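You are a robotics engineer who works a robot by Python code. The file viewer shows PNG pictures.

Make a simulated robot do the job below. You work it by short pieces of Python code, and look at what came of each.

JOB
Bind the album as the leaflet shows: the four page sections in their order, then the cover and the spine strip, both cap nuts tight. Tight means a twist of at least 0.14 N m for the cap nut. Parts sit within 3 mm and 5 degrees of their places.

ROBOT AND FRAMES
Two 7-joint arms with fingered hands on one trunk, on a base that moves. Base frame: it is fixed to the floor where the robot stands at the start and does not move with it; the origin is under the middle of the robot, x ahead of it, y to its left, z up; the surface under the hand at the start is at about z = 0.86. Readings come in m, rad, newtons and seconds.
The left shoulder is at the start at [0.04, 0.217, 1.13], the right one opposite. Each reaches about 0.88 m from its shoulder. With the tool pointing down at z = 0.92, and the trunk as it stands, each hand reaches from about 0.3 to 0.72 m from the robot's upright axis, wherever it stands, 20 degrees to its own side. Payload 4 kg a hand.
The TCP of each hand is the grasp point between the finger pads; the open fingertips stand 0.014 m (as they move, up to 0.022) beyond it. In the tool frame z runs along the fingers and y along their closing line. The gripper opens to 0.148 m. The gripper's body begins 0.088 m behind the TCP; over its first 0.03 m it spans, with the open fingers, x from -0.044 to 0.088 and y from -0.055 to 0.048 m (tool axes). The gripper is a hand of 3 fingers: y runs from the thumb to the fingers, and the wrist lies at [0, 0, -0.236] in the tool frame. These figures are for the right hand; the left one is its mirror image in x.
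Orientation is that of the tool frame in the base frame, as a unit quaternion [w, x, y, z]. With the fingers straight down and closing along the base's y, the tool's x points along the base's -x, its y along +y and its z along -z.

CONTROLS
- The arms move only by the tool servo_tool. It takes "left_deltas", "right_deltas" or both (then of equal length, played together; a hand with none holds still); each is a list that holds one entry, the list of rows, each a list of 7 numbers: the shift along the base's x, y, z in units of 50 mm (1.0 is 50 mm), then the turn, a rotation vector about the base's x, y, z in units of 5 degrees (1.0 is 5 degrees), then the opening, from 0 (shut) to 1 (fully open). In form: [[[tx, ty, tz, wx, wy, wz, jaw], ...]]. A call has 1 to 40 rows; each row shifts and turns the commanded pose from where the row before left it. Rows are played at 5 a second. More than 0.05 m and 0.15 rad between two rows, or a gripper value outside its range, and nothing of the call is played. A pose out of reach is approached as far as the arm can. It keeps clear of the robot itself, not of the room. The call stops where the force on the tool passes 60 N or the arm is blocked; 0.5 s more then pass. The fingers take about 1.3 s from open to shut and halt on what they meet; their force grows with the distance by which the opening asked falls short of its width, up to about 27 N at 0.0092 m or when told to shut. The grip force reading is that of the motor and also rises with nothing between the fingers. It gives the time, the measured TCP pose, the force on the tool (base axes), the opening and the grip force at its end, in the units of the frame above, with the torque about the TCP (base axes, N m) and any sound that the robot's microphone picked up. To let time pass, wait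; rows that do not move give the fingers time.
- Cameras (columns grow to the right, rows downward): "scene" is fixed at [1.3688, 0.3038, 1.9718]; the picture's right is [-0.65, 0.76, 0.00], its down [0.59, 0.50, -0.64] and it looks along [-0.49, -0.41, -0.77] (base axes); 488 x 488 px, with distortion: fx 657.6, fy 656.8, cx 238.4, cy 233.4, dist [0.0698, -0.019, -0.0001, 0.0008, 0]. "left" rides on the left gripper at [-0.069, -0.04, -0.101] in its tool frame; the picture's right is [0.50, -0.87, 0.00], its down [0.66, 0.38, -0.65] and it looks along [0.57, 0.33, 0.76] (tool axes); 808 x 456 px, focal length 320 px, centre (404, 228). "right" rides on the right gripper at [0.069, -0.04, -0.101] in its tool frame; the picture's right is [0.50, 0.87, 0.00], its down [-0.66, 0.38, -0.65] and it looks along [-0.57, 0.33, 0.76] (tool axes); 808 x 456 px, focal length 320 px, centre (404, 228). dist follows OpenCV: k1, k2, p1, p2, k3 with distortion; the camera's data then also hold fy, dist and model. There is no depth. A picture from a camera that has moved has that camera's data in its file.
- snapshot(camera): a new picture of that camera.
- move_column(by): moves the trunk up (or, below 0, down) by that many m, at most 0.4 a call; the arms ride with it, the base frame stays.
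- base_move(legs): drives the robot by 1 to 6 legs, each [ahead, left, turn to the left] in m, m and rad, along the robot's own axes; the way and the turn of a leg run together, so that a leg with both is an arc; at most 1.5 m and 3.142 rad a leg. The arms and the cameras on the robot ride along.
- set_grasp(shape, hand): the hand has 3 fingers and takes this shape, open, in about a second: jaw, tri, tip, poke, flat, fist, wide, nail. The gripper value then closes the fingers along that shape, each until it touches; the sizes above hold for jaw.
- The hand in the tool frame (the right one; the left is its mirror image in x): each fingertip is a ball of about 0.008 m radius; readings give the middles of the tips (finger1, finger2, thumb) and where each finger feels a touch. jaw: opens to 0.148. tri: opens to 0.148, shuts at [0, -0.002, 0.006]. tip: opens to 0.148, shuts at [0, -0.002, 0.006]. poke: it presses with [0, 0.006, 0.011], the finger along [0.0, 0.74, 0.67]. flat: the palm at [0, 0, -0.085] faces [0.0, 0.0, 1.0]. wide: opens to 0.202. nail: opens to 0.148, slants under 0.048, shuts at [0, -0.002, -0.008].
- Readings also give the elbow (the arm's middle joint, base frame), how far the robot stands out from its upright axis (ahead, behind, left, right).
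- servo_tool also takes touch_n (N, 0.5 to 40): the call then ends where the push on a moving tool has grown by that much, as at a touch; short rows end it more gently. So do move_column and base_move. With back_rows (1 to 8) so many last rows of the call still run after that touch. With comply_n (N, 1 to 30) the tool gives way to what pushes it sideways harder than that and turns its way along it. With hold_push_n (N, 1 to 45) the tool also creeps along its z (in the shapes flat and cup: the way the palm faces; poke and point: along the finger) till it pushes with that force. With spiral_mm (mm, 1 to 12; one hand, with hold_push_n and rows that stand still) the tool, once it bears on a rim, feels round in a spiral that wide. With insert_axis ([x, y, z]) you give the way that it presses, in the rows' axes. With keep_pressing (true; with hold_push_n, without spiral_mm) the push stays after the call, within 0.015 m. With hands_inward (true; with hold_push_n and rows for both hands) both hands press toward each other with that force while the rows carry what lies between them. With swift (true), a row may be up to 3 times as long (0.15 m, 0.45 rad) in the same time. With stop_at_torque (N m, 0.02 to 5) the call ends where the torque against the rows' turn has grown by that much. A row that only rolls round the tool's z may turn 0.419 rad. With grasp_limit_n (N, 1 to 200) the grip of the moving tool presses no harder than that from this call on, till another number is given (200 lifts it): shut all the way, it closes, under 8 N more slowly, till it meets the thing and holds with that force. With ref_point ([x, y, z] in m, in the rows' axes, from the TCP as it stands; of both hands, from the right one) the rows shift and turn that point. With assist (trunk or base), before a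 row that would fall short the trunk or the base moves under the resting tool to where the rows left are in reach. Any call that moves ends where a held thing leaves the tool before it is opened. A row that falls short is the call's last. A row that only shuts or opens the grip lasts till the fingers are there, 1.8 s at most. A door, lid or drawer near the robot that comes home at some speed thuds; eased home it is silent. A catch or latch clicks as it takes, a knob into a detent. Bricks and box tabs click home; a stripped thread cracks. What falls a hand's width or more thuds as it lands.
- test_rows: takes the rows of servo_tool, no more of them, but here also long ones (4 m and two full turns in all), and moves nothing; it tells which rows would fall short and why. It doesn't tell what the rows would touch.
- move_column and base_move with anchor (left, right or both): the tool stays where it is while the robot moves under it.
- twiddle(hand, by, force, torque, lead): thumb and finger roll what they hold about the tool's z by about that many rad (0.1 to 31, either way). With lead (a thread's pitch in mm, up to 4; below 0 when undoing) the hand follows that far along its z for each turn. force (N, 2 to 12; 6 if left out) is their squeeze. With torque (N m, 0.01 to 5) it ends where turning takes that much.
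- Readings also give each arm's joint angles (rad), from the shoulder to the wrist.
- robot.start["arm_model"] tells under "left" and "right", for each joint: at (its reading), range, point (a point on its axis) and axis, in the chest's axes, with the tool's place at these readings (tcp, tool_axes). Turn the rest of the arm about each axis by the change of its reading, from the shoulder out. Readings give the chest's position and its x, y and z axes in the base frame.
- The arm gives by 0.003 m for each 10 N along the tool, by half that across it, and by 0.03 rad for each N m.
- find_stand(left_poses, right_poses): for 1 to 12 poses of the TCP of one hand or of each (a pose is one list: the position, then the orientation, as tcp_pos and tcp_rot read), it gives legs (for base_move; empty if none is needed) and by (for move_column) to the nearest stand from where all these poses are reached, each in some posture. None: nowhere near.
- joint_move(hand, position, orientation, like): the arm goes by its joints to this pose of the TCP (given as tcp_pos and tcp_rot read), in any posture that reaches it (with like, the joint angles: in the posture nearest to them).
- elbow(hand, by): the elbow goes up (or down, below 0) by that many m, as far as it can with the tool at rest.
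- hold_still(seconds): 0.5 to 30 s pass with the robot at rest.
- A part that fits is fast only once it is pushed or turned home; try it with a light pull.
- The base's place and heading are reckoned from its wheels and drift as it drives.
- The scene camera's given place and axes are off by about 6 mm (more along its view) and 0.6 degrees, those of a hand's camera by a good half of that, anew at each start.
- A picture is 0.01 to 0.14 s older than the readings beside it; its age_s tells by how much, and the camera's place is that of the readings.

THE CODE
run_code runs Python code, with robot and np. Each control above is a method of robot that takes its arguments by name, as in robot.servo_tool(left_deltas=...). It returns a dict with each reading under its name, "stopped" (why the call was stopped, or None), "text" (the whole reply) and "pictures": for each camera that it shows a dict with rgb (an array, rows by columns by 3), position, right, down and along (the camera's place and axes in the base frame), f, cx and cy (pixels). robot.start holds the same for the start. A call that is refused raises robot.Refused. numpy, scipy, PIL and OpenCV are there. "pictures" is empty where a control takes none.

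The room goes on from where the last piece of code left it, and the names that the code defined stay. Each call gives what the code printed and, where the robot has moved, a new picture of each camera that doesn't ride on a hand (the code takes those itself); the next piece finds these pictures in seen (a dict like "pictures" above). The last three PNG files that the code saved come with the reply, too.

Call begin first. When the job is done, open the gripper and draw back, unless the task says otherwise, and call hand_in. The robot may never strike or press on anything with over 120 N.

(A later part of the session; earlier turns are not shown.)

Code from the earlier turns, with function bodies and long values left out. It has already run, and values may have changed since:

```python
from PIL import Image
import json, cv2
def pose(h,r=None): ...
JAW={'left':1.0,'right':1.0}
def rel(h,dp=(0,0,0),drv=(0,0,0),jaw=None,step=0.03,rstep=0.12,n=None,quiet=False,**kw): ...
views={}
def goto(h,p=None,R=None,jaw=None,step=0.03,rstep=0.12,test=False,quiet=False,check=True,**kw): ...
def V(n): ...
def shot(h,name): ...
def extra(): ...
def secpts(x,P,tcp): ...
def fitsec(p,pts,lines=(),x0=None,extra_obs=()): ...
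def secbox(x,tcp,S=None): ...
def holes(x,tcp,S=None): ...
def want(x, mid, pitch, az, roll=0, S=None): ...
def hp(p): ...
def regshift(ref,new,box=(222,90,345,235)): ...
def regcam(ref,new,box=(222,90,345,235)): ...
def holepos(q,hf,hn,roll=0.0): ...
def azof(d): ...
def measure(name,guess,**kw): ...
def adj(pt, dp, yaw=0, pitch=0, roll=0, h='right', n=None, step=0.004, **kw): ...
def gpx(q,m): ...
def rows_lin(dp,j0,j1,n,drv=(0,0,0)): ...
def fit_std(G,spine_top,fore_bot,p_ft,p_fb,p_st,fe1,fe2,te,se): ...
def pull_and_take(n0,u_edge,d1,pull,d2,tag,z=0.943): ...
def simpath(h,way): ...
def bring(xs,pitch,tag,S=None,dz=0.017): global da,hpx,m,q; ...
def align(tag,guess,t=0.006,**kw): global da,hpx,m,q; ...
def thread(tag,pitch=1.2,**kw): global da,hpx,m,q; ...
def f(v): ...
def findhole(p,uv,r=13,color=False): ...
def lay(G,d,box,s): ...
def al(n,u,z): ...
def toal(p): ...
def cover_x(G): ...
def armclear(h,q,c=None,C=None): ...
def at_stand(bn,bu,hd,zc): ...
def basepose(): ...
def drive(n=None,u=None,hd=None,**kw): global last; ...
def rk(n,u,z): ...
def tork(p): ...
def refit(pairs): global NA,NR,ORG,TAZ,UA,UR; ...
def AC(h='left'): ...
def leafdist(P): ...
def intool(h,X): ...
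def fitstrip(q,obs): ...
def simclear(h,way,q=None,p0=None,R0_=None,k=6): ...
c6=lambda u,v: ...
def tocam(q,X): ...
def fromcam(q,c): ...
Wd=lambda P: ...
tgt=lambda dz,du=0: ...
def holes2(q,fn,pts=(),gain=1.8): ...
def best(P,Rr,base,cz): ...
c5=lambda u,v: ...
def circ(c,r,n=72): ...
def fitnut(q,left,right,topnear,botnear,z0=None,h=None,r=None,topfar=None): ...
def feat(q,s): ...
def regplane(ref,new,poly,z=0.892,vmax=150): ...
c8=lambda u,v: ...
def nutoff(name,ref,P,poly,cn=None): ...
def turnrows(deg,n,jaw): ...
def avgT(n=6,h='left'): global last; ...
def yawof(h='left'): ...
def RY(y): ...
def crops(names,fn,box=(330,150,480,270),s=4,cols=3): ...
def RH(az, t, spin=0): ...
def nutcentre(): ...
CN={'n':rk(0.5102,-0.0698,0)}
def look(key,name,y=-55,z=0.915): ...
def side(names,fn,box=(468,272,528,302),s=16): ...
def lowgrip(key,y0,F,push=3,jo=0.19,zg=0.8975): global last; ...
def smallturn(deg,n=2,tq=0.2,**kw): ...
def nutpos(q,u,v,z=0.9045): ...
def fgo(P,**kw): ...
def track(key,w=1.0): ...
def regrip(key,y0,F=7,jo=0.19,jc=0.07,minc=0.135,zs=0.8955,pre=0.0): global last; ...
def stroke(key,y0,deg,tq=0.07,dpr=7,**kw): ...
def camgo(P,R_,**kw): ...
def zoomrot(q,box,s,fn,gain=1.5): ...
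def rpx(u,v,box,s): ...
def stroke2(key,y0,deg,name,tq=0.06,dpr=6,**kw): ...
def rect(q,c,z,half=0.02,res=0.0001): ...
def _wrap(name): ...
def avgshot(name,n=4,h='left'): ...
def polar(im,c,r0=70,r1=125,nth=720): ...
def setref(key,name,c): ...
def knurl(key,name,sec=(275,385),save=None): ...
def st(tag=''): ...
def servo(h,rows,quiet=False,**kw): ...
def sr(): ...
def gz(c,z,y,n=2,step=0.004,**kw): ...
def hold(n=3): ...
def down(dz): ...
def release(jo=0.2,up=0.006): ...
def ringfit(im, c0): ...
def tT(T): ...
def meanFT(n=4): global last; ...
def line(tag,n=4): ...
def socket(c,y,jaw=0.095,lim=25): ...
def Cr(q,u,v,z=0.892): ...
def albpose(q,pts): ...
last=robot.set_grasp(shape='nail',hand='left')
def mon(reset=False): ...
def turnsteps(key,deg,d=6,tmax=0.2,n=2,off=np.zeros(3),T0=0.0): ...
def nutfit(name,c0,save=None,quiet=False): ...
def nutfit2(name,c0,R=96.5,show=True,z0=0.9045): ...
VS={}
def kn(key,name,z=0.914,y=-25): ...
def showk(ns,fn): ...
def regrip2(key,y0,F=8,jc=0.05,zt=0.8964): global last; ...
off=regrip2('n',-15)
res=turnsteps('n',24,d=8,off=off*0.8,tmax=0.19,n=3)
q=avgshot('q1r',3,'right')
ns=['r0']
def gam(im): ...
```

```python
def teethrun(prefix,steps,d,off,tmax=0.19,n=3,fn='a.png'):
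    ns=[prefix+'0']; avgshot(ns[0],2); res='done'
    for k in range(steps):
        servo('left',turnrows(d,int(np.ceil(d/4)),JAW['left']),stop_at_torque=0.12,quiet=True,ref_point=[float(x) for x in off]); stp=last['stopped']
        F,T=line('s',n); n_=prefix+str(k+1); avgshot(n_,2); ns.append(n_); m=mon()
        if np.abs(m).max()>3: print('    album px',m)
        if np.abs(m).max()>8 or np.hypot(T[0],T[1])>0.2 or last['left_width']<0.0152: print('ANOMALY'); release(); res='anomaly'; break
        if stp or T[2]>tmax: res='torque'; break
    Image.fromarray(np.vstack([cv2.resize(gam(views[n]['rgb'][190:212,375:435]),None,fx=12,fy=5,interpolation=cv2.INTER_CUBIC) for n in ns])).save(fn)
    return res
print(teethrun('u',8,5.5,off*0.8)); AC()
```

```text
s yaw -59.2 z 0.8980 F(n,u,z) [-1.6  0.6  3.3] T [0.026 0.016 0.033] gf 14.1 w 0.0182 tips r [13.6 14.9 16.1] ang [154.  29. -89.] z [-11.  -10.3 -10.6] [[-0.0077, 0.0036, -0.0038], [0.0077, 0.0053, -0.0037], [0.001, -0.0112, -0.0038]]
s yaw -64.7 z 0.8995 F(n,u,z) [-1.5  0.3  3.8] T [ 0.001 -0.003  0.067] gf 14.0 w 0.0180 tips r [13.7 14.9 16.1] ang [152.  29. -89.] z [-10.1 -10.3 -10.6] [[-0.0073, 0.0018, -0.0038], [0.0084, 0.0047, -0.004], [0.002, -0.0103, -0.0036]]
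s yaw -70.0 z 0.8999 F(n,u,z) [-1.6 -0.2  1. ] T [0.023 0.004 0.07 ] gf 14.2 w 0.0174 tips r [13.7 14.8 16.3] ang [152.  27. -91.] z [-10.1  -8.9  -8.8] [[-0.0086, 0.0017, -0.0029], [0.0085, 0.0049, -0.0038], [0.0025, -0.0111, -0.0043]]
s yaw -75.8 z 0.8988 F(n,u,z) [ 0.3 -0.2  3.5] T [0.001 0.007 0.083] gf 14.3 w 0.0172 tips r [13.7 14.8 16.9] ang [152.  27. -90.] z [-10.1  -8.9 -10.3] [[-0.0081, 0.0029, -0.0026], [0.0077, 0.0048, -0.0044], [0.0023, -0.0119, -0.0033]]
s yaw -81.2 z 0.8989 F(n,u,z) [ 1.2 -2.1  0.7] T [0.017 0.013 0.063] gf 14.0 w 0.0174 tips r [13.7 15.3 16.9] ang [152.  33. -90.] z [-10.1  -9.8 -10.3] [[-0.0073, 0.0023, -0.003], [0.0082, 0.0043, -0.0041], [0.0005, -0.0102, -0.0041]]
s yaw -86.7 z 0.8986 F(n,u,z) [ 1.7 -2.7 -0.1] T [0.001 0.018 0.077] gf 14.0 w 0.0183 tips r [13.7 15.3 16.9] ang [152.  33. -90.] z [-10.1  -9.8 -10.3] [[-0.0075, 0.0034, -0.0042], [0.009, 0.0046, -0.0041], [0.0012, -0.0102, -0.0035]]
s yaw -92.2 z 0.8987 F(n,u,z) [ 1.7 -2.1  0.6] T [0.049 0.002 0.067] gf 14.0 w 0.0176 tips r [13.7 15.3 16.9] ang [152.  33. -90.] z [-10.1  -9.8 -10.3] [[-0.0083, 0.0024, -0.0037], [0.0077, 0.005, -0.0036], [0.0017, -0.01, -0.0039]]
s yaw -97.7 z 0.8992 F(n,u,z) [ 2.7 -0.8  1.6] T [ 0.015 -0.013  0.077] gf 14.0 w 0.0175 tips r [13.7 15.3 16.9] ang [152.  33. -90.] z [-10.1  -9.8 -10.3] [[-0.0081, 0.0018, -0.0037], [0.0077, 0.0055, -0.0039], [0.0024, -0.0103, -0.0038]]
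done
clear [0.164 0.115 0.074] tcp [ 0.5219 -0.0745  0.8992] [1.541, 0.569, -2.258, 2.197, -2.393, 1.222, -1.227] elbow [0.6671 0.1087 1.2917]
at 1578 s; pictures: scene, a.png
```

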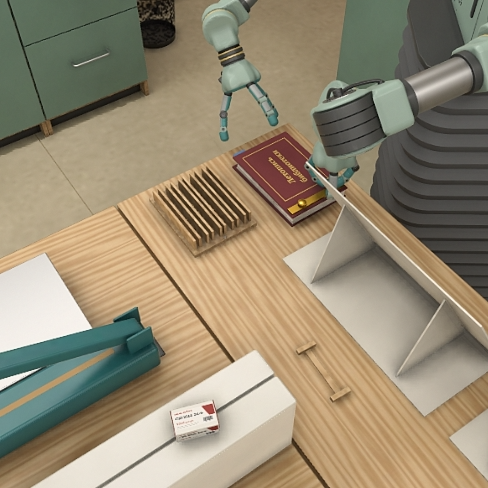

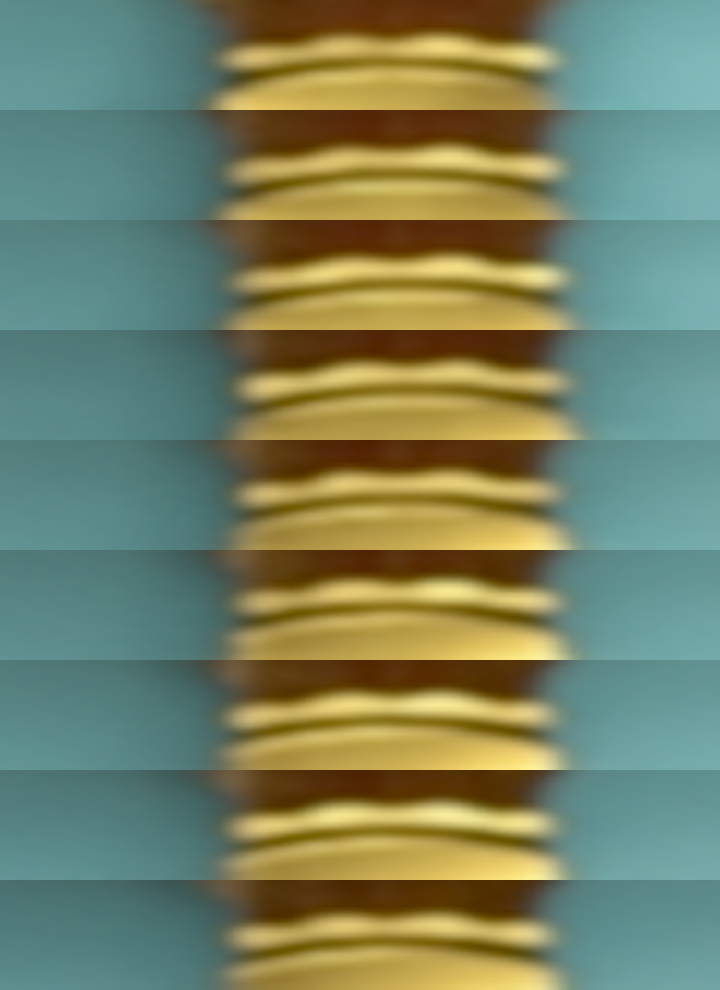

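```python
release(); pa=kn('n','n4'); mon(True)
off=regrip2('n',-10)
servo('left',hold(4),grasp_limit_n=16,quiet=True); line('16N',2); print(mon())
print(teethrun('v',11,7.7,off*0.8,tmax=0.19)); AC()
```

```text
n4 phase 8.2 amp 15.5 pos [ 0.5247 -0.0739]
pre z 0.8966 xy err [-1.  1.] [-0.31, -0.09, -0.22]
off [-1.  0.]
grip yaw -9.6 z 0.8966 F(n,u,z) [-0.7  2.3  1. ] T [-0.003  0.01   0.   ] gf 8.1 w 0.0193 tips r [14.5 15.9 14.8] ang [151.  31. -88.] z [-10.1 -10.  -10. ] [[-0.0079, 0.0038, -0.0082], [0.0098, 0.0047, -0.0085], [0.0006, -0.0084, -0.0084]]
16N yaw -9.6 z 0.8964 F(n,u,z) [0.2 2.1 1.2] T [-0.024 -0.024  0.04 ] gf 15.4 w 0.0185 tips r [14.5 15.9 14.8] ang [151.  31. -88.] z [-10.1 -10.  -10. ] [[-0.0079, 0.0037, -0.0055], [0.0079, 0.0055, -0.0054], [0.0019, -0.0096, -0.005]]
[0 0]
s yaw -17.3 z 0.8965 F(n,u,z) [0.2 1.9 0.7] T [-0.016  0.005  0.07 ] gf 16.1 w 0.0184 tips r [14.6 15.4 14.8] ang [148.  26. -88.] z [ -9.4 -10.7 -10. ] [[-0.0075, 0.004, -0.0041], [0.0088, 0.0055, -0.0044], [0.0021, -0.0083, -0.0046]]
s yaw -25.1 z 0.8972 F(n,u,z) [-1.9  3.   0.7] T [-0.011 -0.01   0.073] gf 15.5 w 0.0182 tips r [14.6 15.9 14.8] ang [148.  28. -88.] z [ -9.4 -10.  -10. ] [[-0.0079, 0.0035, -0.0039], [0.0096, 0.0059, -0.0052], [0.0008, -0.0083, -0.0048]]
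s yaw -32.7 z 0.8973 F(n,u,z) [-1.7  2.7  0. ] T [0.003 0.022 0.07 ] gf 15.5 w 0.0182 tips r [14.7 16.2 14.8] ang [153.  35. -88.] z [ -9.9  -9.2 -10. ] [[-0.0087, 0.0034, -0.0042], [0.0083, 0.0059, -0.0048], [0.001, -0.0096, -0.0048]]
s yaw -40.1 z 0.8973 F(n,u,z) [-0.7  4.2  1.6] T [0.003 0.012 0.093] gf 15.7 w 0.0182 tips r [15.1 15.5 14.8] ang [146.  30. -88.] z [-10.3 -10.4 -10. ] [[-0.0082, 0.004, -0.0052], [0.0086, 0.006, -0.0038], [0.0013, -0.0102, -0.0044]]
s yaw -48.0 z 0.8974 F(n,u,z) [-0.2  2.4  0.7] T [-0.019  0.015  0.123] gf 15.4 w 0.0181 tips r [15.1 16.7 14.8] ang [146.  30. -88.] z [-10.3  -9.9 -10. ] [[-0.0085, 0.004, -0.0048], [0.0091, 0.0041, -0.0035], [0.0009, -0.0107, -0.005]]
s yaw -55.7 z 0.8986 F(n,u,z) [0.7 3.1 4.4] T [0.01  0.014 0.023] gf 16.2 w 0.0186 tips r [13.4 16.7 16. ] ang [150.  30. -90.] z [-10.   -9.9 -10.4] [[-0.0072, 0.0051, -0.0041], [0.0103, 0.0037, -0.0023], [0.0002, -0.0099, -0.0033]]
s yaw -63.8 z 0.8992 F(n,u,z) [0.3 3.  6.1] T [ 0.002 -0.017  0.023] gf 15.4 w 0.0180 tips r [13.7 15.6 14.4] ang [148.  24. -90.] z [-11.4  -9.5 -10.5] [[-0.0063, 0.0057, -0.0035], [0.0097, 0.0027, -0.0031], [-0.0016, -0.0099, -0.003]]
s yaw -71.2 z 0.8992 F(n,u,z) [-0.3  1.7  4.6] T [-0.002 -0.004  0.107] gf 15.6 w 0.0185 tips r [13.7 15.1 14.4] ang [148.  31. -90.] z [-11.4  -9.6 -10.5] [[-0.0069, 0.0036, -0.0037], [0.009, 0.0039, -0.0041], [0.0009, -0.0103, -0.0041]]
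s yaw -79.0 z 0.8992 F(n,u,z) [1.  3.1 4.7] T [-0.004  0.002  0.07 ] gf 16.0 w 0.0186 tips r [13.7 15.  14.4] ang [148.  34. -90.] z [-11.4  -9.8 -10.5] [[-0.0085, 0.0042, -0.0038], [0.0088, 0.0049, -0.0044], [0.0015, -0.01, -0.0036]]
s yaw -86.4 z 0.8993 F(n,u,z) [0.5 3.3 7.2] T [-0.025  0.002  0.103] gf 16.0 w 0.0186 tips r [13.7 16.5 14.4] ang [148.  29. -90.] z [-11.4 -10.3 -10.5] [[-0.0073, 0.0034, -0.0032], [0.0092, 0.004, -0.0029], [0.002, -0.0103, -0.0048]]
s yaw -94.4 z 0.8984 F(n,u,z) [-0.4  2.2  7.3] T [-0.026 -0.016  0.1  ] gf 15.4 w 0.0181 tips r [14.4 15.9 14.4] ang [150.  26. -90.] z [ -9.2  -9.7 -10.5] [[-0.0083, 0.0034, -0.004], [0.0083, 0.006, -0.0039], [0.0019, -0.0102, -0.0033]]
done
clear [0.167 0.115 0.077] tcp [ 0.5229 -0.0761  0.8984] [1.536, 0.56, -2.274, 2.183, -2.403, 1.19, -1.15] elbow [0.6667 0.1044 1.293 ]
at 1622 s; pictures: scene, a.png
```

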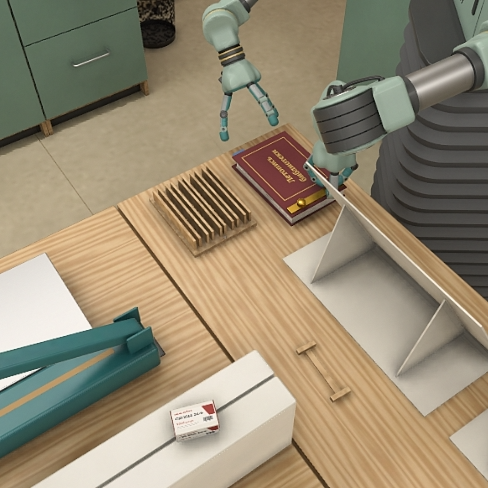

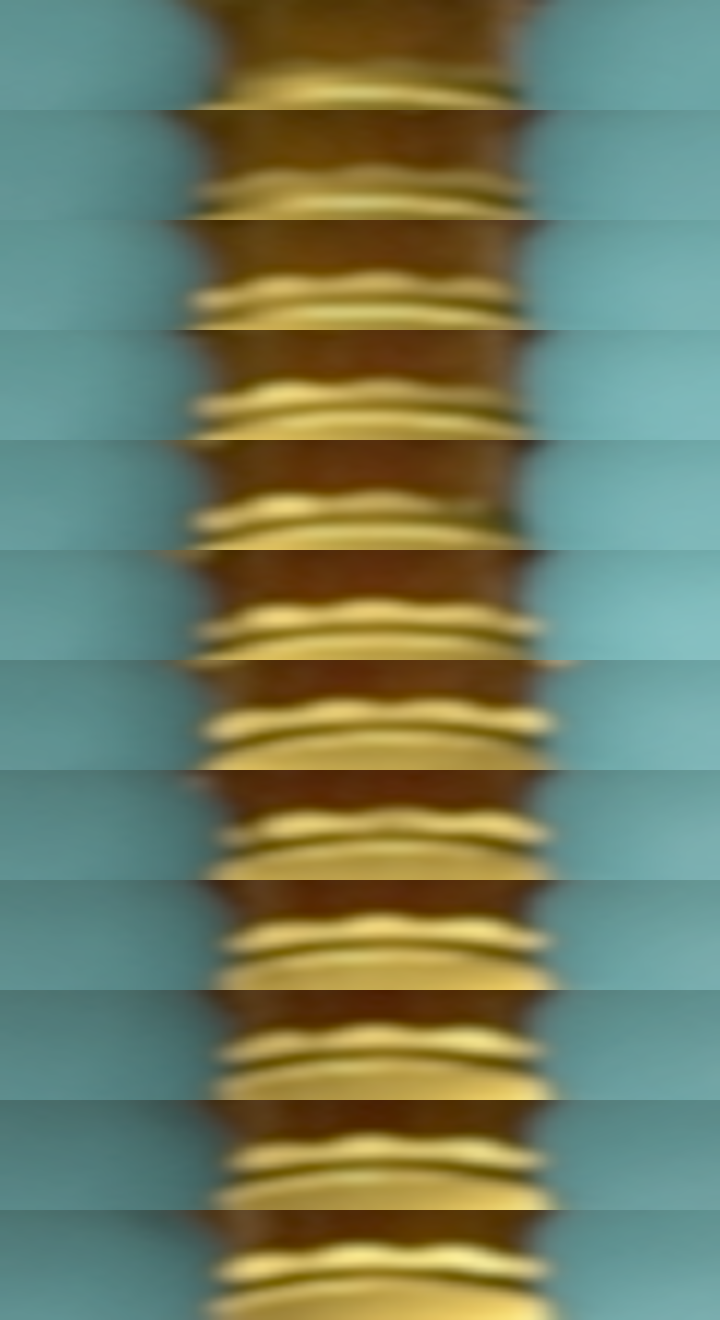

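```python
release(); pa=kn('n','n5'); mon(True)
off=regrip2('n',-10)
servo('left',[[0,0,-0.0005/0.05,0,0,0,JAW['left']]]*3+hold(2),grasp_limit_n=17,quiet=True); line('17N',1); print(mon())
servo('left',[[0,0,-0.0004/0.05,0,0,0,JAW['left']]]*3+hold(2),grasp_limit_n=27,quiet=True); line('27N',2); print(mon())
if last['left_width']>0.0152: print(teethrun('w',6,6,off*0.8,tmax=0.19)); AC()
else: release()
```

```text
n5 phase 10.0 amp 15.5 pos [ 0.5247 -0.0752]
pre z 0.8953 xy err [-0.  0.] [-0.28, -0.23, 0.0]
off [-1. -0.]
grip yaw -10.0 z 0.8954 F(n,u,z) [-0.8  0.2  0.9] T [ 0.013 -0.006  0.   ] gf 6.1 w 0.0180 tips r [15.4 16.1 16.2] ang [155.  31. -91.] z [-9.5 -9.2 -9.6] [[-0.0081, 0.0045, -0.0089], [0.0093, 0.006, -0.0081], [0.0011, -0.0099, -0.0083]]
17N yaw -9.9 z 0.8950 F(n,u,z) [1.5 0.5 3.3] T [-0.035  0.01   0.04 ] gf 16.7 w 0.0176 tips r [13.9 15.6 15.4] ang [147.  29. -91.] z [-10.   -9.6  -9.7] [[-0.0077, 0.0041, -0.005], [0.0087, 0.0059, -0.0057], [0.0018, -0.0091, -0.0061]]
[0 0]
27N yaw -9.9 z 0.8950 F(n,u,z) [ 0.8 -0.6  3.2] T [0.011 0.014 0.055] gf 27.0 w 0.0171 tips r [15.  15.6 15.4] ang [146.  29. -91.] z [-9.6 -9.6 -9.7] [[-0.0083, 0.0045, -0.0049], [0.008, 0.0058, -0.0046], [0.0008, -0.0086, -0.0053]]
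[0 0]
s yaw -15.6 z 0.8950 F(n,u,z) [2.3 0.  4. ] T [0.017 0.034 0.1  ] gf 27.0 w 0.0175 tips r [14.5 15.2 15.4] ang [145.  28. -91.] z [-9.7 -8.4 -9.7] [[-0.0082, 0.0052, -0.0037], [0.0091, 0.0064, -0.0036], [0.0005, -0.0095, -0.0053]]
s yaw -21.6 z 0.8949 F(n,u,z) [-0.7  0.6  6. ] T [0.012 0.007 0.127] gf 26.8 w 0.0169 tips r [14.9 15.2 15.4] ang [142.  28. -91.] z [-9.6 -8.4 -9.7] [[-0.0078, 0.0051, -0.0046], [0.0088, 0.0053, -0.0037], [0.0001, -0.0106, -0.0056]]
s yaw -27.8 z 0.8949 F(n,u,z) [-0.4  0.7  6.5] T [ 0.004 -0.023  0.16 ] gf 27.4 w 0.0166 tips r [14.6 15.5 15.4] ang [147.  33. -91.] z [-10.6  -9.3  -9.7] [[-0.0083, 0.005, -0.0038], [0.0092, 0.0045, -0.0051], [0.0009, -0.0104, -0.006]]
s yaw -33.7 z 0.8943 F(n,u,z) [-0.4  0.6  5.8] T [0.02  0.014 0.12 ] gf 27.3 w 0.0166 tips r [15.  15.5 15.4] ang [149.  33. -91.] z [-10.3  -9.3  -9.7] [[-0.0079, 0.0049, -0.0046], [0.0095, 0.0046, -0.0038], [0.0007, -0.01, -0.0055]]
s yaw -39.6 z 0.8940 F(n,u,z) [-0.4  1.1  6. ] T [ 0.008 -0.036  0.073] gf 27.4 w 0.0165 tips r [15.  15.4 15.4] ang [149.  33. -91.] z [-10.3 -10.1  -9.7] [[-0.0072, 0.0066, -0.0056], [0.0091, 0.0037, -0.0044], [-0.0006, -0.0094, -0.006]]
s yaw -45.4 z 0.8943 F(n,u,z) [0.4 2.1 5.6] T [ 0.017 -0.03   0.073] gf 27.2 w 0.0164 tips r [15.  14.4 14.6] ang [149.  30. -91.] z [-10.3 -10.5  -9.4] [[-0.0086, 0.005, -0.0048], [0.0082, 0.0024, -0.0057], [-0.0012, -0.0098, -0.0057]]
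done
clear [0.164 0.112 0.074] tcp [ 0.5223 -0.0758  0.8943] [1.515, 0.564, -2.271, 2.166, -2.405, 1.187, -0.307] elbow [0.6666 0.1089 1.2898]
at 1655 s; pictures: scene, a.png
```

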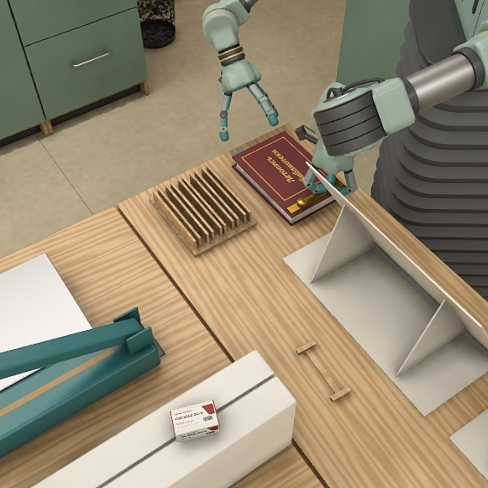

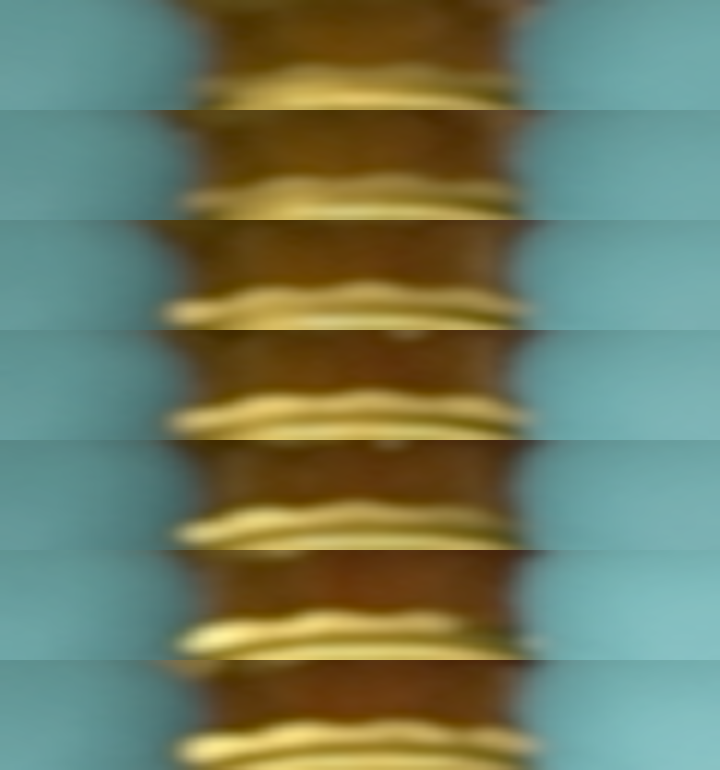

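```python
release(); pa=kn('n','n6')
rel('left',(0,0,0.05),step=0.02,quiet=True)
goto('left',rk(0.503,-0.09,0.97),RY(-25),quiet=True); AC()
last=robot.set_grasp(shape='tip',hand='left'); JAW['left']=1.0
servo('left',[[0,0,0,0,0,0,0.2]],quiet=True,grasp_limit_n=10)
gz(CN['n'],0.945,-25,n=1,step=0.01)
pa=kn('n','n7',z=0.928); mon(True)
servo('left',[[0,0,0,0,0,0,0.06]]*4,quiet=True); st()
gz(CN['n'],0.923,-15,n=4,step=0.003); print(np.round(tT(pose('left')[0]-CN['n'])*1e3,1))
rel('left',(0,0,-0.008),step=0.001,touch_n=2.5,quiet=True); line('touch',1)
for k in range(4):
    down(0.0015); F,T=line('down',1); print('   ',mon())
    if F[2]>10 or last['stopped']: break
shot('left','x0'); crops(['x0'],'a.png',box=(300,130,510,300),s=4,cols=1)
q=avgshot('x0r',3,'right'); zoomrot(q,(330,180,420,245),10,'b.png',gain=1.3)
```

```text
n6 phase 8.5 amp 21.5 pos [ 0.524  -0.0763]
clear [0.201 0.165 0.113] tcp [ 0.5055 -0.0909  0.972 ] [1.628, 0.559, -2.108, 2.309, -2.29, 1.386, 0.017] elbow [0.6685 0.1014 1.326 ]
n7 phase 7.2 amp 17.7 pos [ 0.5247 -0.0753]
 tcp [ 0.5239 -0.0776  0.9261] yaw -25.4 F [0.04, -0.09, -0.02] T [0.05, 0.02, -0.01] w 0.0077 gf 0.0 
   tips [[-0.0101, 0.0065, 0.0052], [0.0103, 0.0063, 0.0063], [0.0004, -0.0116, 0.006]] 
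   touch None | None
[ -0.  -0. 922.]
  [stopped] stopped in row 7 (left hand): the force on the tool changed by as much as was asked; the commanded pose now lies on the row's line, as far along as the tool got
touch yaw -15.0 z 0.9195 F(n,u,z) [ 0.1 -0.   0.6] T [ 0.006 -0.019  0.01 ] gf 0.1 w 0.0087 tips r [12.  11.9 11.6] ang [147.  31. -88.] z [5.2 5.8 6. ] [None, [0.0104, 0.0042, 0.0151], None]
down yaw -15.0 z 0.9173 F(n,u,z) [-0.5  0.2  0.5] T [-0.029 -0.009 -0.02 ] gf 0.1 w 0.0087 tips r [12.  11.9 11.6] ang [147.  31. -88.] z [5.2 5.8 6. ] None
    [0 0]
down yaw -15.0 z 0.9165 F(n,u,z) [-0.1  0.1  2.4] T [ 0.006 -0.019 -0.01 ] gf 0.1 w 0.0087 tips r [12.3 11.9 11.6] ang [151.  31. -88.] z [5.4 5.8 6. ] [None, [0.0069, 0.0043, 0.0101], [-0.0009, -0.0085, 0.0105]]
    [1 0]
down yaw -15.0 z 0.9177 F(n,u,z) [-0.2  0.3  3.2] T [ 0.022 -0.003 -0.03 ] gf 0.1 w 0.0089 tips r [12.3 12.6 13. ] ang [151.  31. -91.] z [5.4 5.8 5.8] [[-0.0064, 0.0032, 0.0124], [0.0067, 0.0041, 0.0114], [0.0004, -0.008, 0.0115]]
    [1 0]
down yaw -15.0 z 0.9161 F(n,u,z) [-0.   0.2  6.5] T [ 0.01   0.003 -0.03 ] gf 0.0 w 0.0087 tips r [11.3 12.6 13. ] ang [149.  31. -91.] z [5.3 5.8 5.8] [[-0.0076, 0.0038, 0.0123], [0.007, 0.0036, 0.0094], [0.0006, -0.0096, 0.0106]]
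    [2 1]
at 1681 s; pictures: scene, a.png, b.png
```

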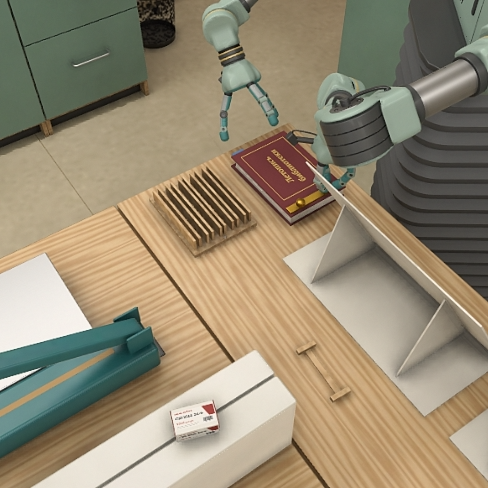

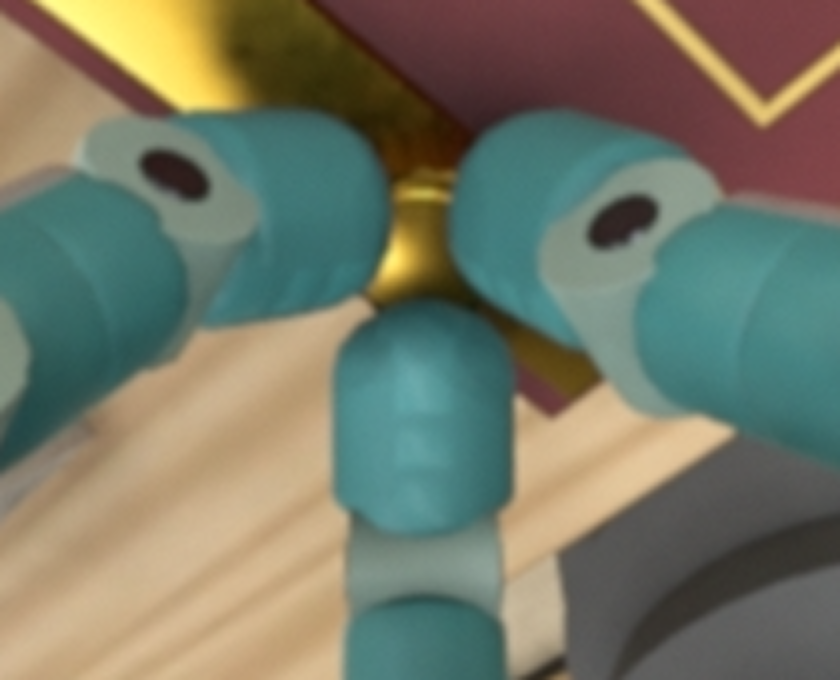

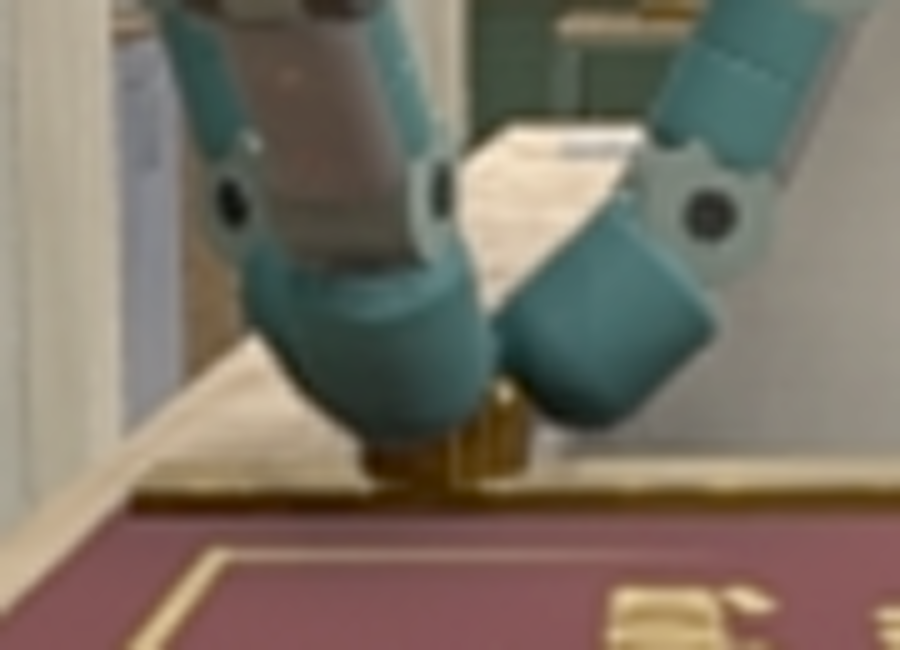

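```python
ok=True
for k in range(6):
    down(0.0015); F,T=line('down',1); m=mon(); print('   ',m)
    if np.abs(m).max()>8: release(); ok=False; break
    if F[2]>19 or last['stopped'] or pose('left')[0][2]<0.9125: break
def teethrun(prefix,steps,d,off,tmax=0.19,n=3,fn='a.png',wmin=0.0152,box=(375,435,190,212),zmin=0):
    ns=[prefix+'0']; avgshot(ns[0],2); res='done'
    for k in range(steps):
        servo('left',turnrows(d,int(np.ceil(d/4)),JAW['left']),stop_at_torque=0.14,quiet=True,ref_point=[float(x) for x in off]); stp=last['stopped']
        F,T=line('s',n); n_=prefix+str(k+1); avgshot(n_,2); ns.append(n_); m=mon()
        if np.abs(m).max()>3: print('    album px',m)
        if np.abs(m).max()>8 or np.hypot(T[0],T[1])>0.25 or last['left_width']<wmin: print('ANOMALY'); release(); res='anomaly'; break
        if stp or T[2]>tmax: res='torque'; break
        if pose('left')[0][2]<zmin: res='low'; break
    Image.fromarray(np.vstack([cv2.resize(gam(views[n]['rgb'][box[2]:box[3],box[0]:box[1]]),None,fx=12,fy=5,interpolation=cv2.INTER_CUBIC) for n in ns])).save(fn)
    return res
if ok: print(teethrun('x',6,5,np.zeros(3),tmax=0.19,wmin=0,box=(375,435,165,195),zmin=0.9115))
```

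```text
down yaw -15.0 z 0.9156 F(n,u,z) [ 0.3 -0.6  7.7] T [ 0.009 -0.029 -0.05 ] gf 0.0 w 0.0082 tips r [11.9 12.6 11.9] ang [151.  31. -89.] z [5.3 5.8 6.2] [[-0.0068, 0.0046, 0.0102], [0.0079, 0.0036, 0.0099], [0.0, -0.0081, 0.0096]]
    [2 1]
down yaw -15.0 z 0.9145 F(n,u,z) [0.1 0.3 9.5] T [0.019 0.006 0.   ] gf 0.1 w 0.0099 tips r [12.3 12.6 12.3] ang [151.  31. -93.] z [4.9 5.8 5.8] [[-0.0063, 0.0045, 0.0094], [0.0091, 0.0048, 0.0109], [-0.0005, -0.0095, 0.0101]]
    [2 1]
down yaw -15.1 z 0.9142 F(n,u,z) [ 0.4 -0.5 14.5] T [ 0.051  0.038 -0.03 ] gf 0.1 w 0.0100 tips r [14.  13.4 12.9] ang [153.  28. -93.] z [6.6 4.1 5.7] [[-0.0082, 0.0045, 0.0097], [0.0091, 0.0051, 0.0104], [-0.0005, -0.0084, 0.0099]]
    [2 1]
down yaw -15.1 z 0.9147 F(n,u,z) [ 0.7  0.3 19.5] T [ 0.089  0.082 -0.04 ] gf 0.1 w 0.0083 tips r [12.3 13.1 11.7] ang [149.  28. -90.] z [6.  6.5 6.4] [[-0.0072, 0.0046, 0.0098], [0.0094, 0.0064, 0.0103], [-0.0003, -0.0084, 0.0102]]
    [3 1]
s yaw -19.9 z 0.9153 F(n,u,z) [ 1.   0.7 20.8] T [0.072 0.059 0.017] gf 0.0 w 0.0096 tips r [11.2 13.  11.7] ang [147.  27. -90.] z [5.7 6.7 6.4] [[-0.0069, 0.0037, 0.0107], [0.0088, 0.0051, 0.0108], [0.0004, -0.0071, 0.0103]]
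s yaw -24.8 z 0.9150 F(n,u,z) [-0.6  0.5 21.9] T [0.089 0.008 0.06 ] gf 0.0 w 0.0100 tips r [12.5 13.1 11.9] ang [146.  35. -92.] z [4.6 5.  4.6] [[-0.0078, 0.0046, 0.0098], [0.0091, 0.0065, 0.0107], [-0.0006, -0.0088, 0.0101]]
s yaw -29.6 z 0.9104 F(n,u,z) [ 0.7 -0.5 10.7] T [ 0.031 -0.021  0.027] gf 0.1 w 0.0101 tips r [13.6 18.  14.7] ang [153.  27. -89.] z [5.3 6.7 6.7] None
low
at 1697 s; pictures: scene, a.png
```

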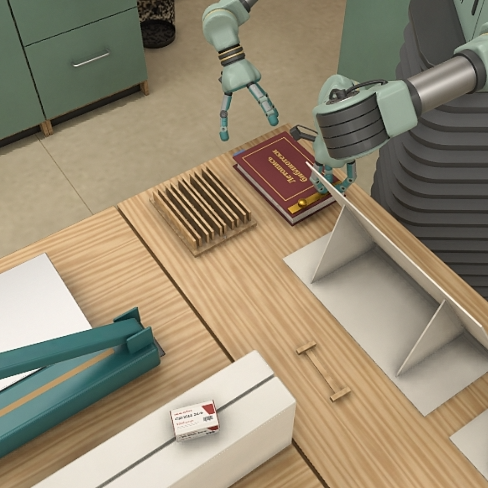

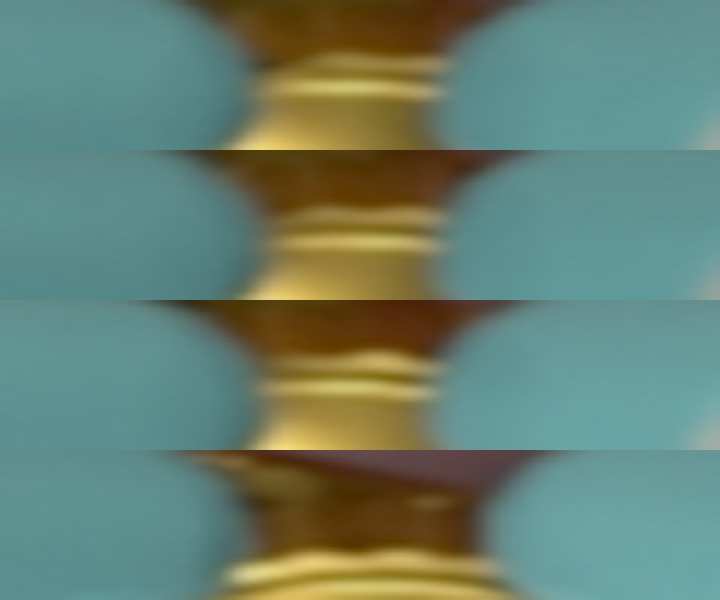

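```python
release(jo=0.2,up=0.007); pa=kn('n','n8',z=0.928); mon(True)
def socket2(key,y,Fz=5.5):
    global last
    gz(CN[key],0.925,y,n=1,step=0.004)
    if armclear('left',np.array(last['left_joint angles']))[0]<0.135: last=robot.elbow(hand='left',by=0.04)
    servo('left',[[0,0,0,0,0,0,0.105]]*3,quiet=True,grasp_limit_n=10)
    gz(CN[key],0.918,y,n=4,step=0.003); print('xy err',np.round(tT(pose('left')[0]-CN[key])[:2]*1e3,1))
    rel('left',(0,0,0.9135-pose('left')[0][2]),step=0.0015,quiet=True)
    for k in range(8):
        down(0.0012); F=last['left_mean force']
        if (pose('left')[0][2]<0.9108 and F[2]>Fz) or F[2]>10 or last['stopped']: break
    return line('socket',1)
socket2('n',-17); print(mon())
servo('left',[[0,0,0,0,0,0,j] for j in (0.08,0.05,0.03,0.03,0.03,0.03)],grasp_limit_n=12,quiet=True); line('12N',1); print(mon())
if last['left_width']>0.0155 and pose('left')[0][2]<0.9118:
    servo('left',hold(4),grasp_limit_n=20,quiet=True); line('20N',2); print(mon())
shot('left','y0'); crops(['y0'],'a.png',box=(300,130,510,300),s=4,cols=1)
q=avgshot('y0r',3,'right'); zoomrot(q,(330,180,420,245),10,'b.png',gain=1.3)
```

```text
n8 phase 9.8 amp 18.1 pos [ 0.5215 -0.0736]
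xy err [1. 1.]
socket yaw -16.8 z 0.9103 F(n,u,z) [-0.4  0.4  5.7] T [-0.01  -0.003  0.01 ] gf 0.1 w 0.0169 tips r [16.  17.9 16.7] ang [148.  32. -91.] z [5.5 6.3 6.6] [[-0.0122, 0.0069, 0.0146], None, None]
[0 0]
12N yaw -16.8 z 0.9091 F(n,u,z) [ 0.2 -0.8  1.4] T [0.025 0.019 0.03 ] gf 11.7 w 0.0137 tips r [12.6 10.7 11.8] ang [147.  32. -91.] z [4. 4. 5.] [[-0.008, 0.005, 0.0064], [0.0078, 0.0044, 0.007], [0.0007, -0.0101, 0.0051]]
[0 0]
at 1717 s; pictures: scene, a.png, b.png
```

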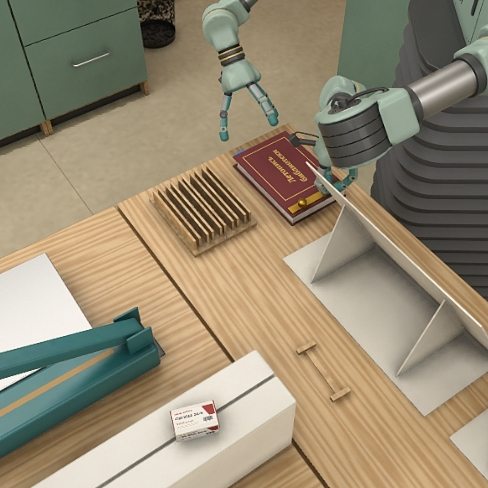

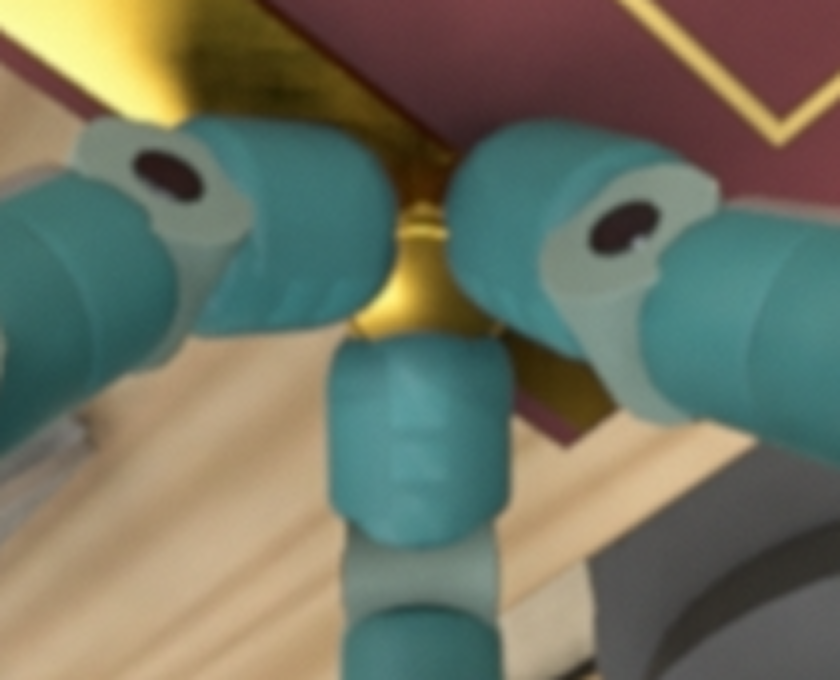

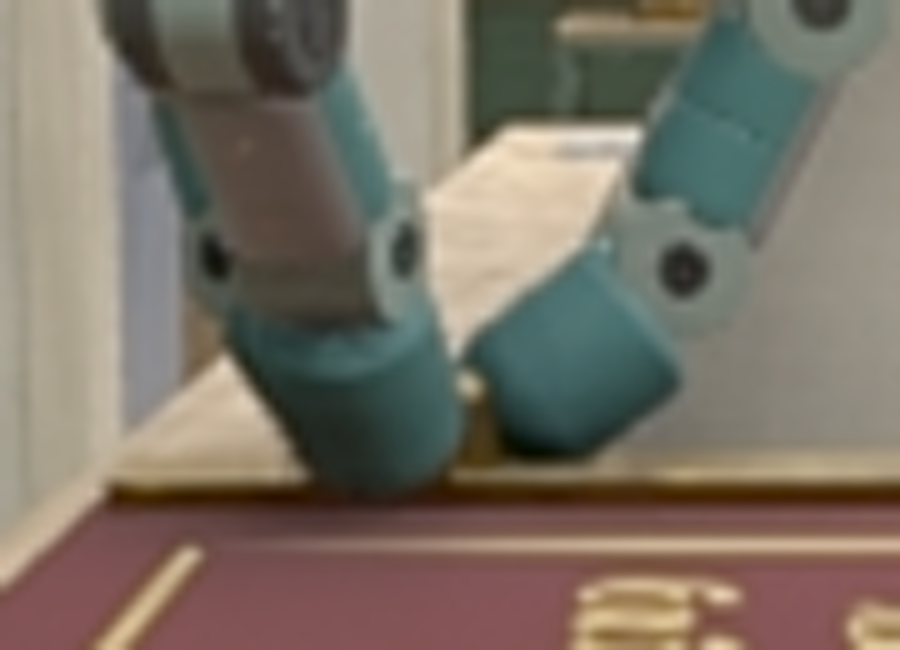

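```python
print(teethrun('y',8,5,np.zeros(3),tmax=0.185,wmin=0.009,box=(375,435,172,202)))
q=avgshot('y8r',3,'right'); zoomrot(q,(330,180,420,245),10,'b.png',gain=1.3)
```

```text
s yaw -21.5 z 0.9090 F(n,u,z) [-0.2 -0.   4.1] T [ 0.031 -0.032  0.04 ] gf 11.9 w 0.0131 tips r [10.5 11.7 10.6] ang [149.  31. -91.] z [3.7 3.4 5.2] [[-0.0078, 0.0044, 0.0089], [0.0084, 0.0051, 0.0067], [0.0004, -0.0087, 0.0047]]
s yaw -26.5 z 0.9134 F(n,u,z) [-0.6 -0.2  9.9] T [-0.023  0.017  0.003] gf 5.2 w 0.0136 tips r [11.9 13.   8.8] ang [147.  34. -91.] z [5.4 4.6 3.1] [[-0.009, 0.0061, 0.0114], [0.0078, 0.008, 0.0121], [0.0, -0.0072, 0.0083]]
s yaw -31.5 z 0.9129 F(n,u,z) [ 1.   1.  10.5] T [ 0.054 -0.035  0.027] gf 11.9 w 0.0131 tips r [11.6 13.6  7.9] ang [145.  28. -89.] z [4.4 5.  3.4] [[-0.0084, 0.0062, 0.0118], [0.009, 0.0069, 0.0127], [-0.0002, -0.0062, 0.0066]]
s yaw -36.5 z 0.9122 F(n,u,z) [-0.3 -0.2 11. ] T [0.035 0.054 0.067] gf 11.7 w 0.0129 tips r [11.9 13.   7.9] ang [139.  20. -89.] z [4.7 5.7 3.4] [[-0.0066, 0.0063, 0.0116], [0.0097, 0.006, 0.0134], [-0.0001, -0.007, 0.0075]]
s yaw -41.6 z 0.9122 F(n,u,z) [ 0.   0.6 11.6] T [0.041 0.045 0.073] gf 12.3 w 0.0128 tips r [11.1 12.9  7.9] ang [135.  17. -89.] z [4.5 4.9 3.4] [[-0.0068, 0.0068, 0.0113], [0.0092, 0.0044, 0.0125], [-0.0004, -0.0081, 0.0081]]
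s yaw -46.6 z 0.9123 F(n,u,z) [-1.  -1.1 11. ] T [0.004 0.075 0.093] gf 12.2 w 0.0130 tips r [11.1 12.9  7.9] ang [135.  11. -89.] z [4.5 4.7 3.4] [[-0.0056, 0.0059, 0.0115], [0.0111, 0.0044, 0.0136], [0.0, -0.0072, 0.008]]
s yaw -51.8 z 0.9125 F(n,u,z) [ 0.6 -1.8 10.7] T [-0.005  0.037  0.097] gf 12.2 w 0.0126 tips r [11.  12.9  7.9] ang [135.  11. -89.] z [4.7 4.7 3.4] [[-0.0065, 0.0041, 0.0129], [0.0098, 0.0051, 0.0134], [0.0006, -0.0078, 0.0088]]
s yaw -56.3 z 0.9125 F(n,u,z) [ 1.  -0.5 10.8] T [0.018 0.02  0.157] gf 12.2 w 0.0126 tips r [11.8 14.   7.9] ang [131.  14. -89.] z [4.2 4.9 3.4] [[-0.0063, 0.0045, 0.0135], [0.01, 0.0048, 0.0138], [0.0025, -0.0075, 0.0092]]
done
at 1735 s; pictures: scene, a.png, b.png
```

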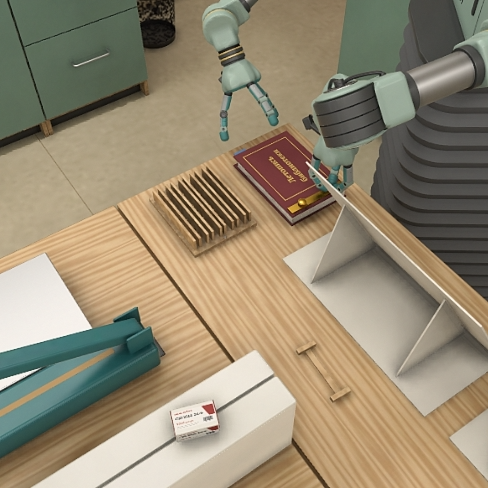

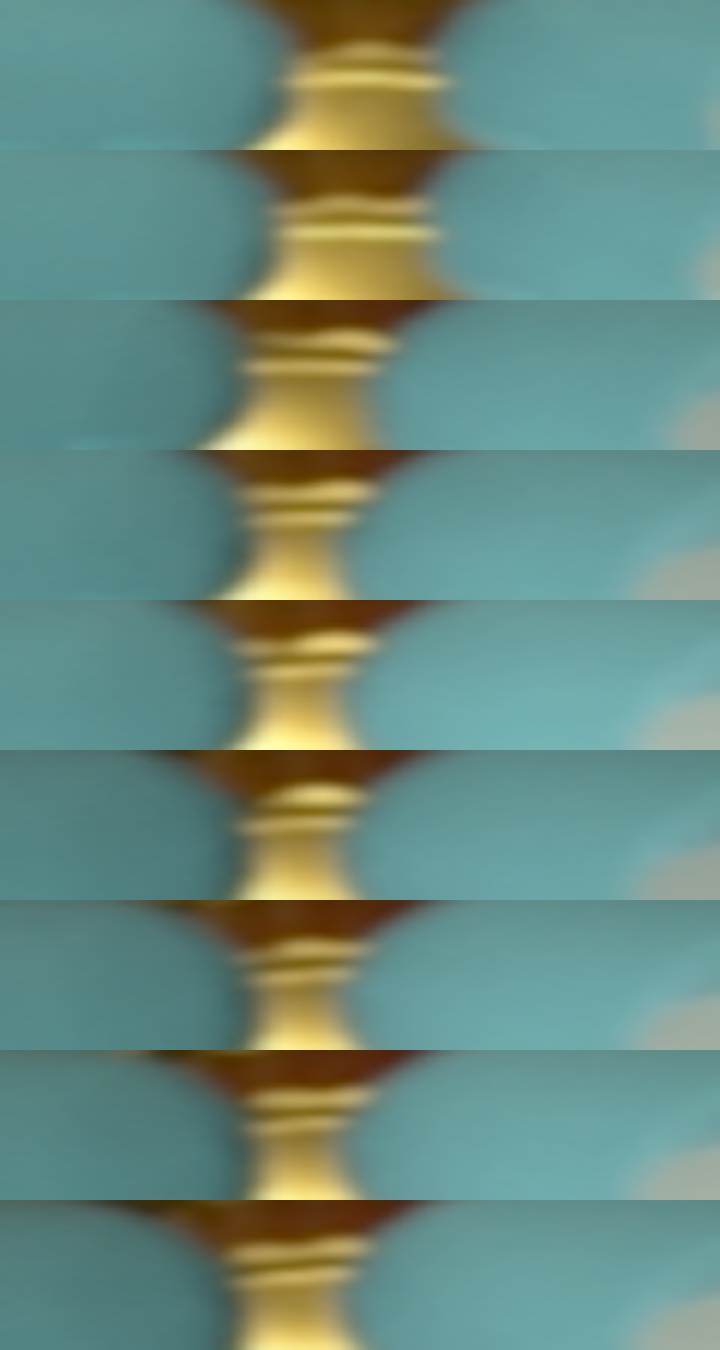

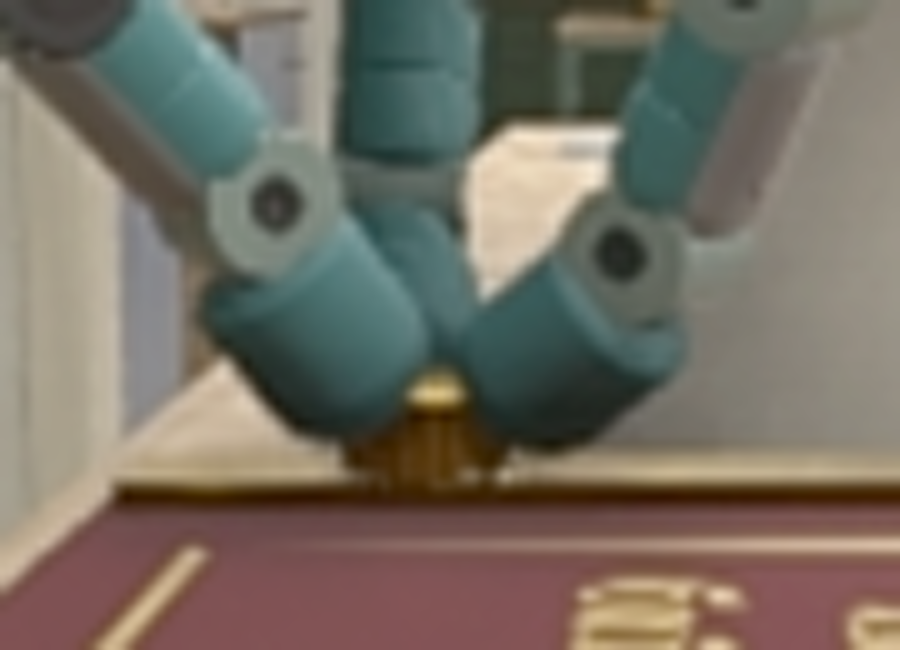

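```python
line('hold',8)
print(teethrun('z',6,4,np.zeros(3),tmax=0.185,n=5,wmin=0.009,box=(375,435,172,202)))
q=avgshot('z8r',3,'right'); zoomrot(q,(330,180,420,245),10,'b.png',gain=1.3)
```

```text
hold yaw -56.3 z 0.9125 F(n,u,z) [ 0.9 -0.4 10.7] T [0.019 0.022 0.141] gf 11.8 w 0.0126 tips r [11.8 14.   7.9] ang [131.  14. -89.] z [4.2 4.9 3.4] [[-0.0071, 0.0048, 0.013], [0.0104, 0.005, 0.0124], [0.0025, -0.0082, 0.0086]]
s yaw -60.4 z 0.9125 F(n,u,z) [ 1.9 -0.1 11.2] T [ 0.017 -0.02   0.116] gf 12.5 w 0.0126 tips r [12.7 13.9  7.9] ang [127.   8. -89.] z [4.  5.3 3.4] [[-0.0073, 0.0049, 0.0126], [0.0095, 0.0057, 0.0125], [0.001, -0.0079, 0.0091]]
s yaw -64.6 z 0.9125 F(n,u,z) [ 0.5 -1.3 11.2] T [0.003 0.035 0.124] gf 11.7 w 0.0126 tips r [11.8 13.9  7.9] ang [121.   8. -89.] z [4.4 5.3 3.4] [[-0.0064, 0.0052, 0.013], [0.0109, 0.0039, 0.0126], [0.0011, -0.0076, 0.0088]]
s yaw -68.3 z 0.9129 F(n,u,z) [ 0.   1.  13.8] T [0.06  0.028 0.096] gf 12.0 w 0.0126 tips r [12.7 15.8  7.9] ang [116.   2. -89.] z [3.6 4.6 3.4] [[-0.0061, 0.0056, 0.0132], [0.0112, 0.0039, 0.013], [0.0011, -0.0079, 0.0086]]
s yaw -72.6 z 0.9128 F(n,u,z) [-0.4 -0.4 10.9] T [0.003 0.028 0.068] gf 12.2 w 0.0125 tips r [12.7 14.8  7.9] ang [116.   3. -89.] z [3.6 5.9 3.4] [[-0.0065, 0.0068, 0.0124], [0.011, 0.0028, 0.013], [0.0001, -0.0069, 0.0082]]
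s yaw -76.6 z 0.9139 F(n,u,z) [-0.2  0.4  9.4] T [0.026 0.004 0.09 ] gf 12.8 w 0.0120 tips r [13.7 13.5  7.9] ang [117.  -2. -89.] z [4.3 4.  3.4] [[-0.0062, 0.0067, 0.0122], [0.0109, 0.0034, 0.0133], [-0.0004, -0.0081, 0.0085]]
s yaw -80.5 z 0.9140 F(n,u,z) [-0.3  0.4  9.6] T [0.02  0.034 0.086] gf 11.8 w 0.0119 tips r [13.7 13.5  7.9] ang [117.  -2. -89.] z [4.3 4.  3.4] [[-0.0053, 0.0084, 0.013], [0.01, 0.0024, 0.0131], [-0.0004, -0.0067, 0.0089]]
done
at 1759 s; pictures: scene, a.png, b.png
```

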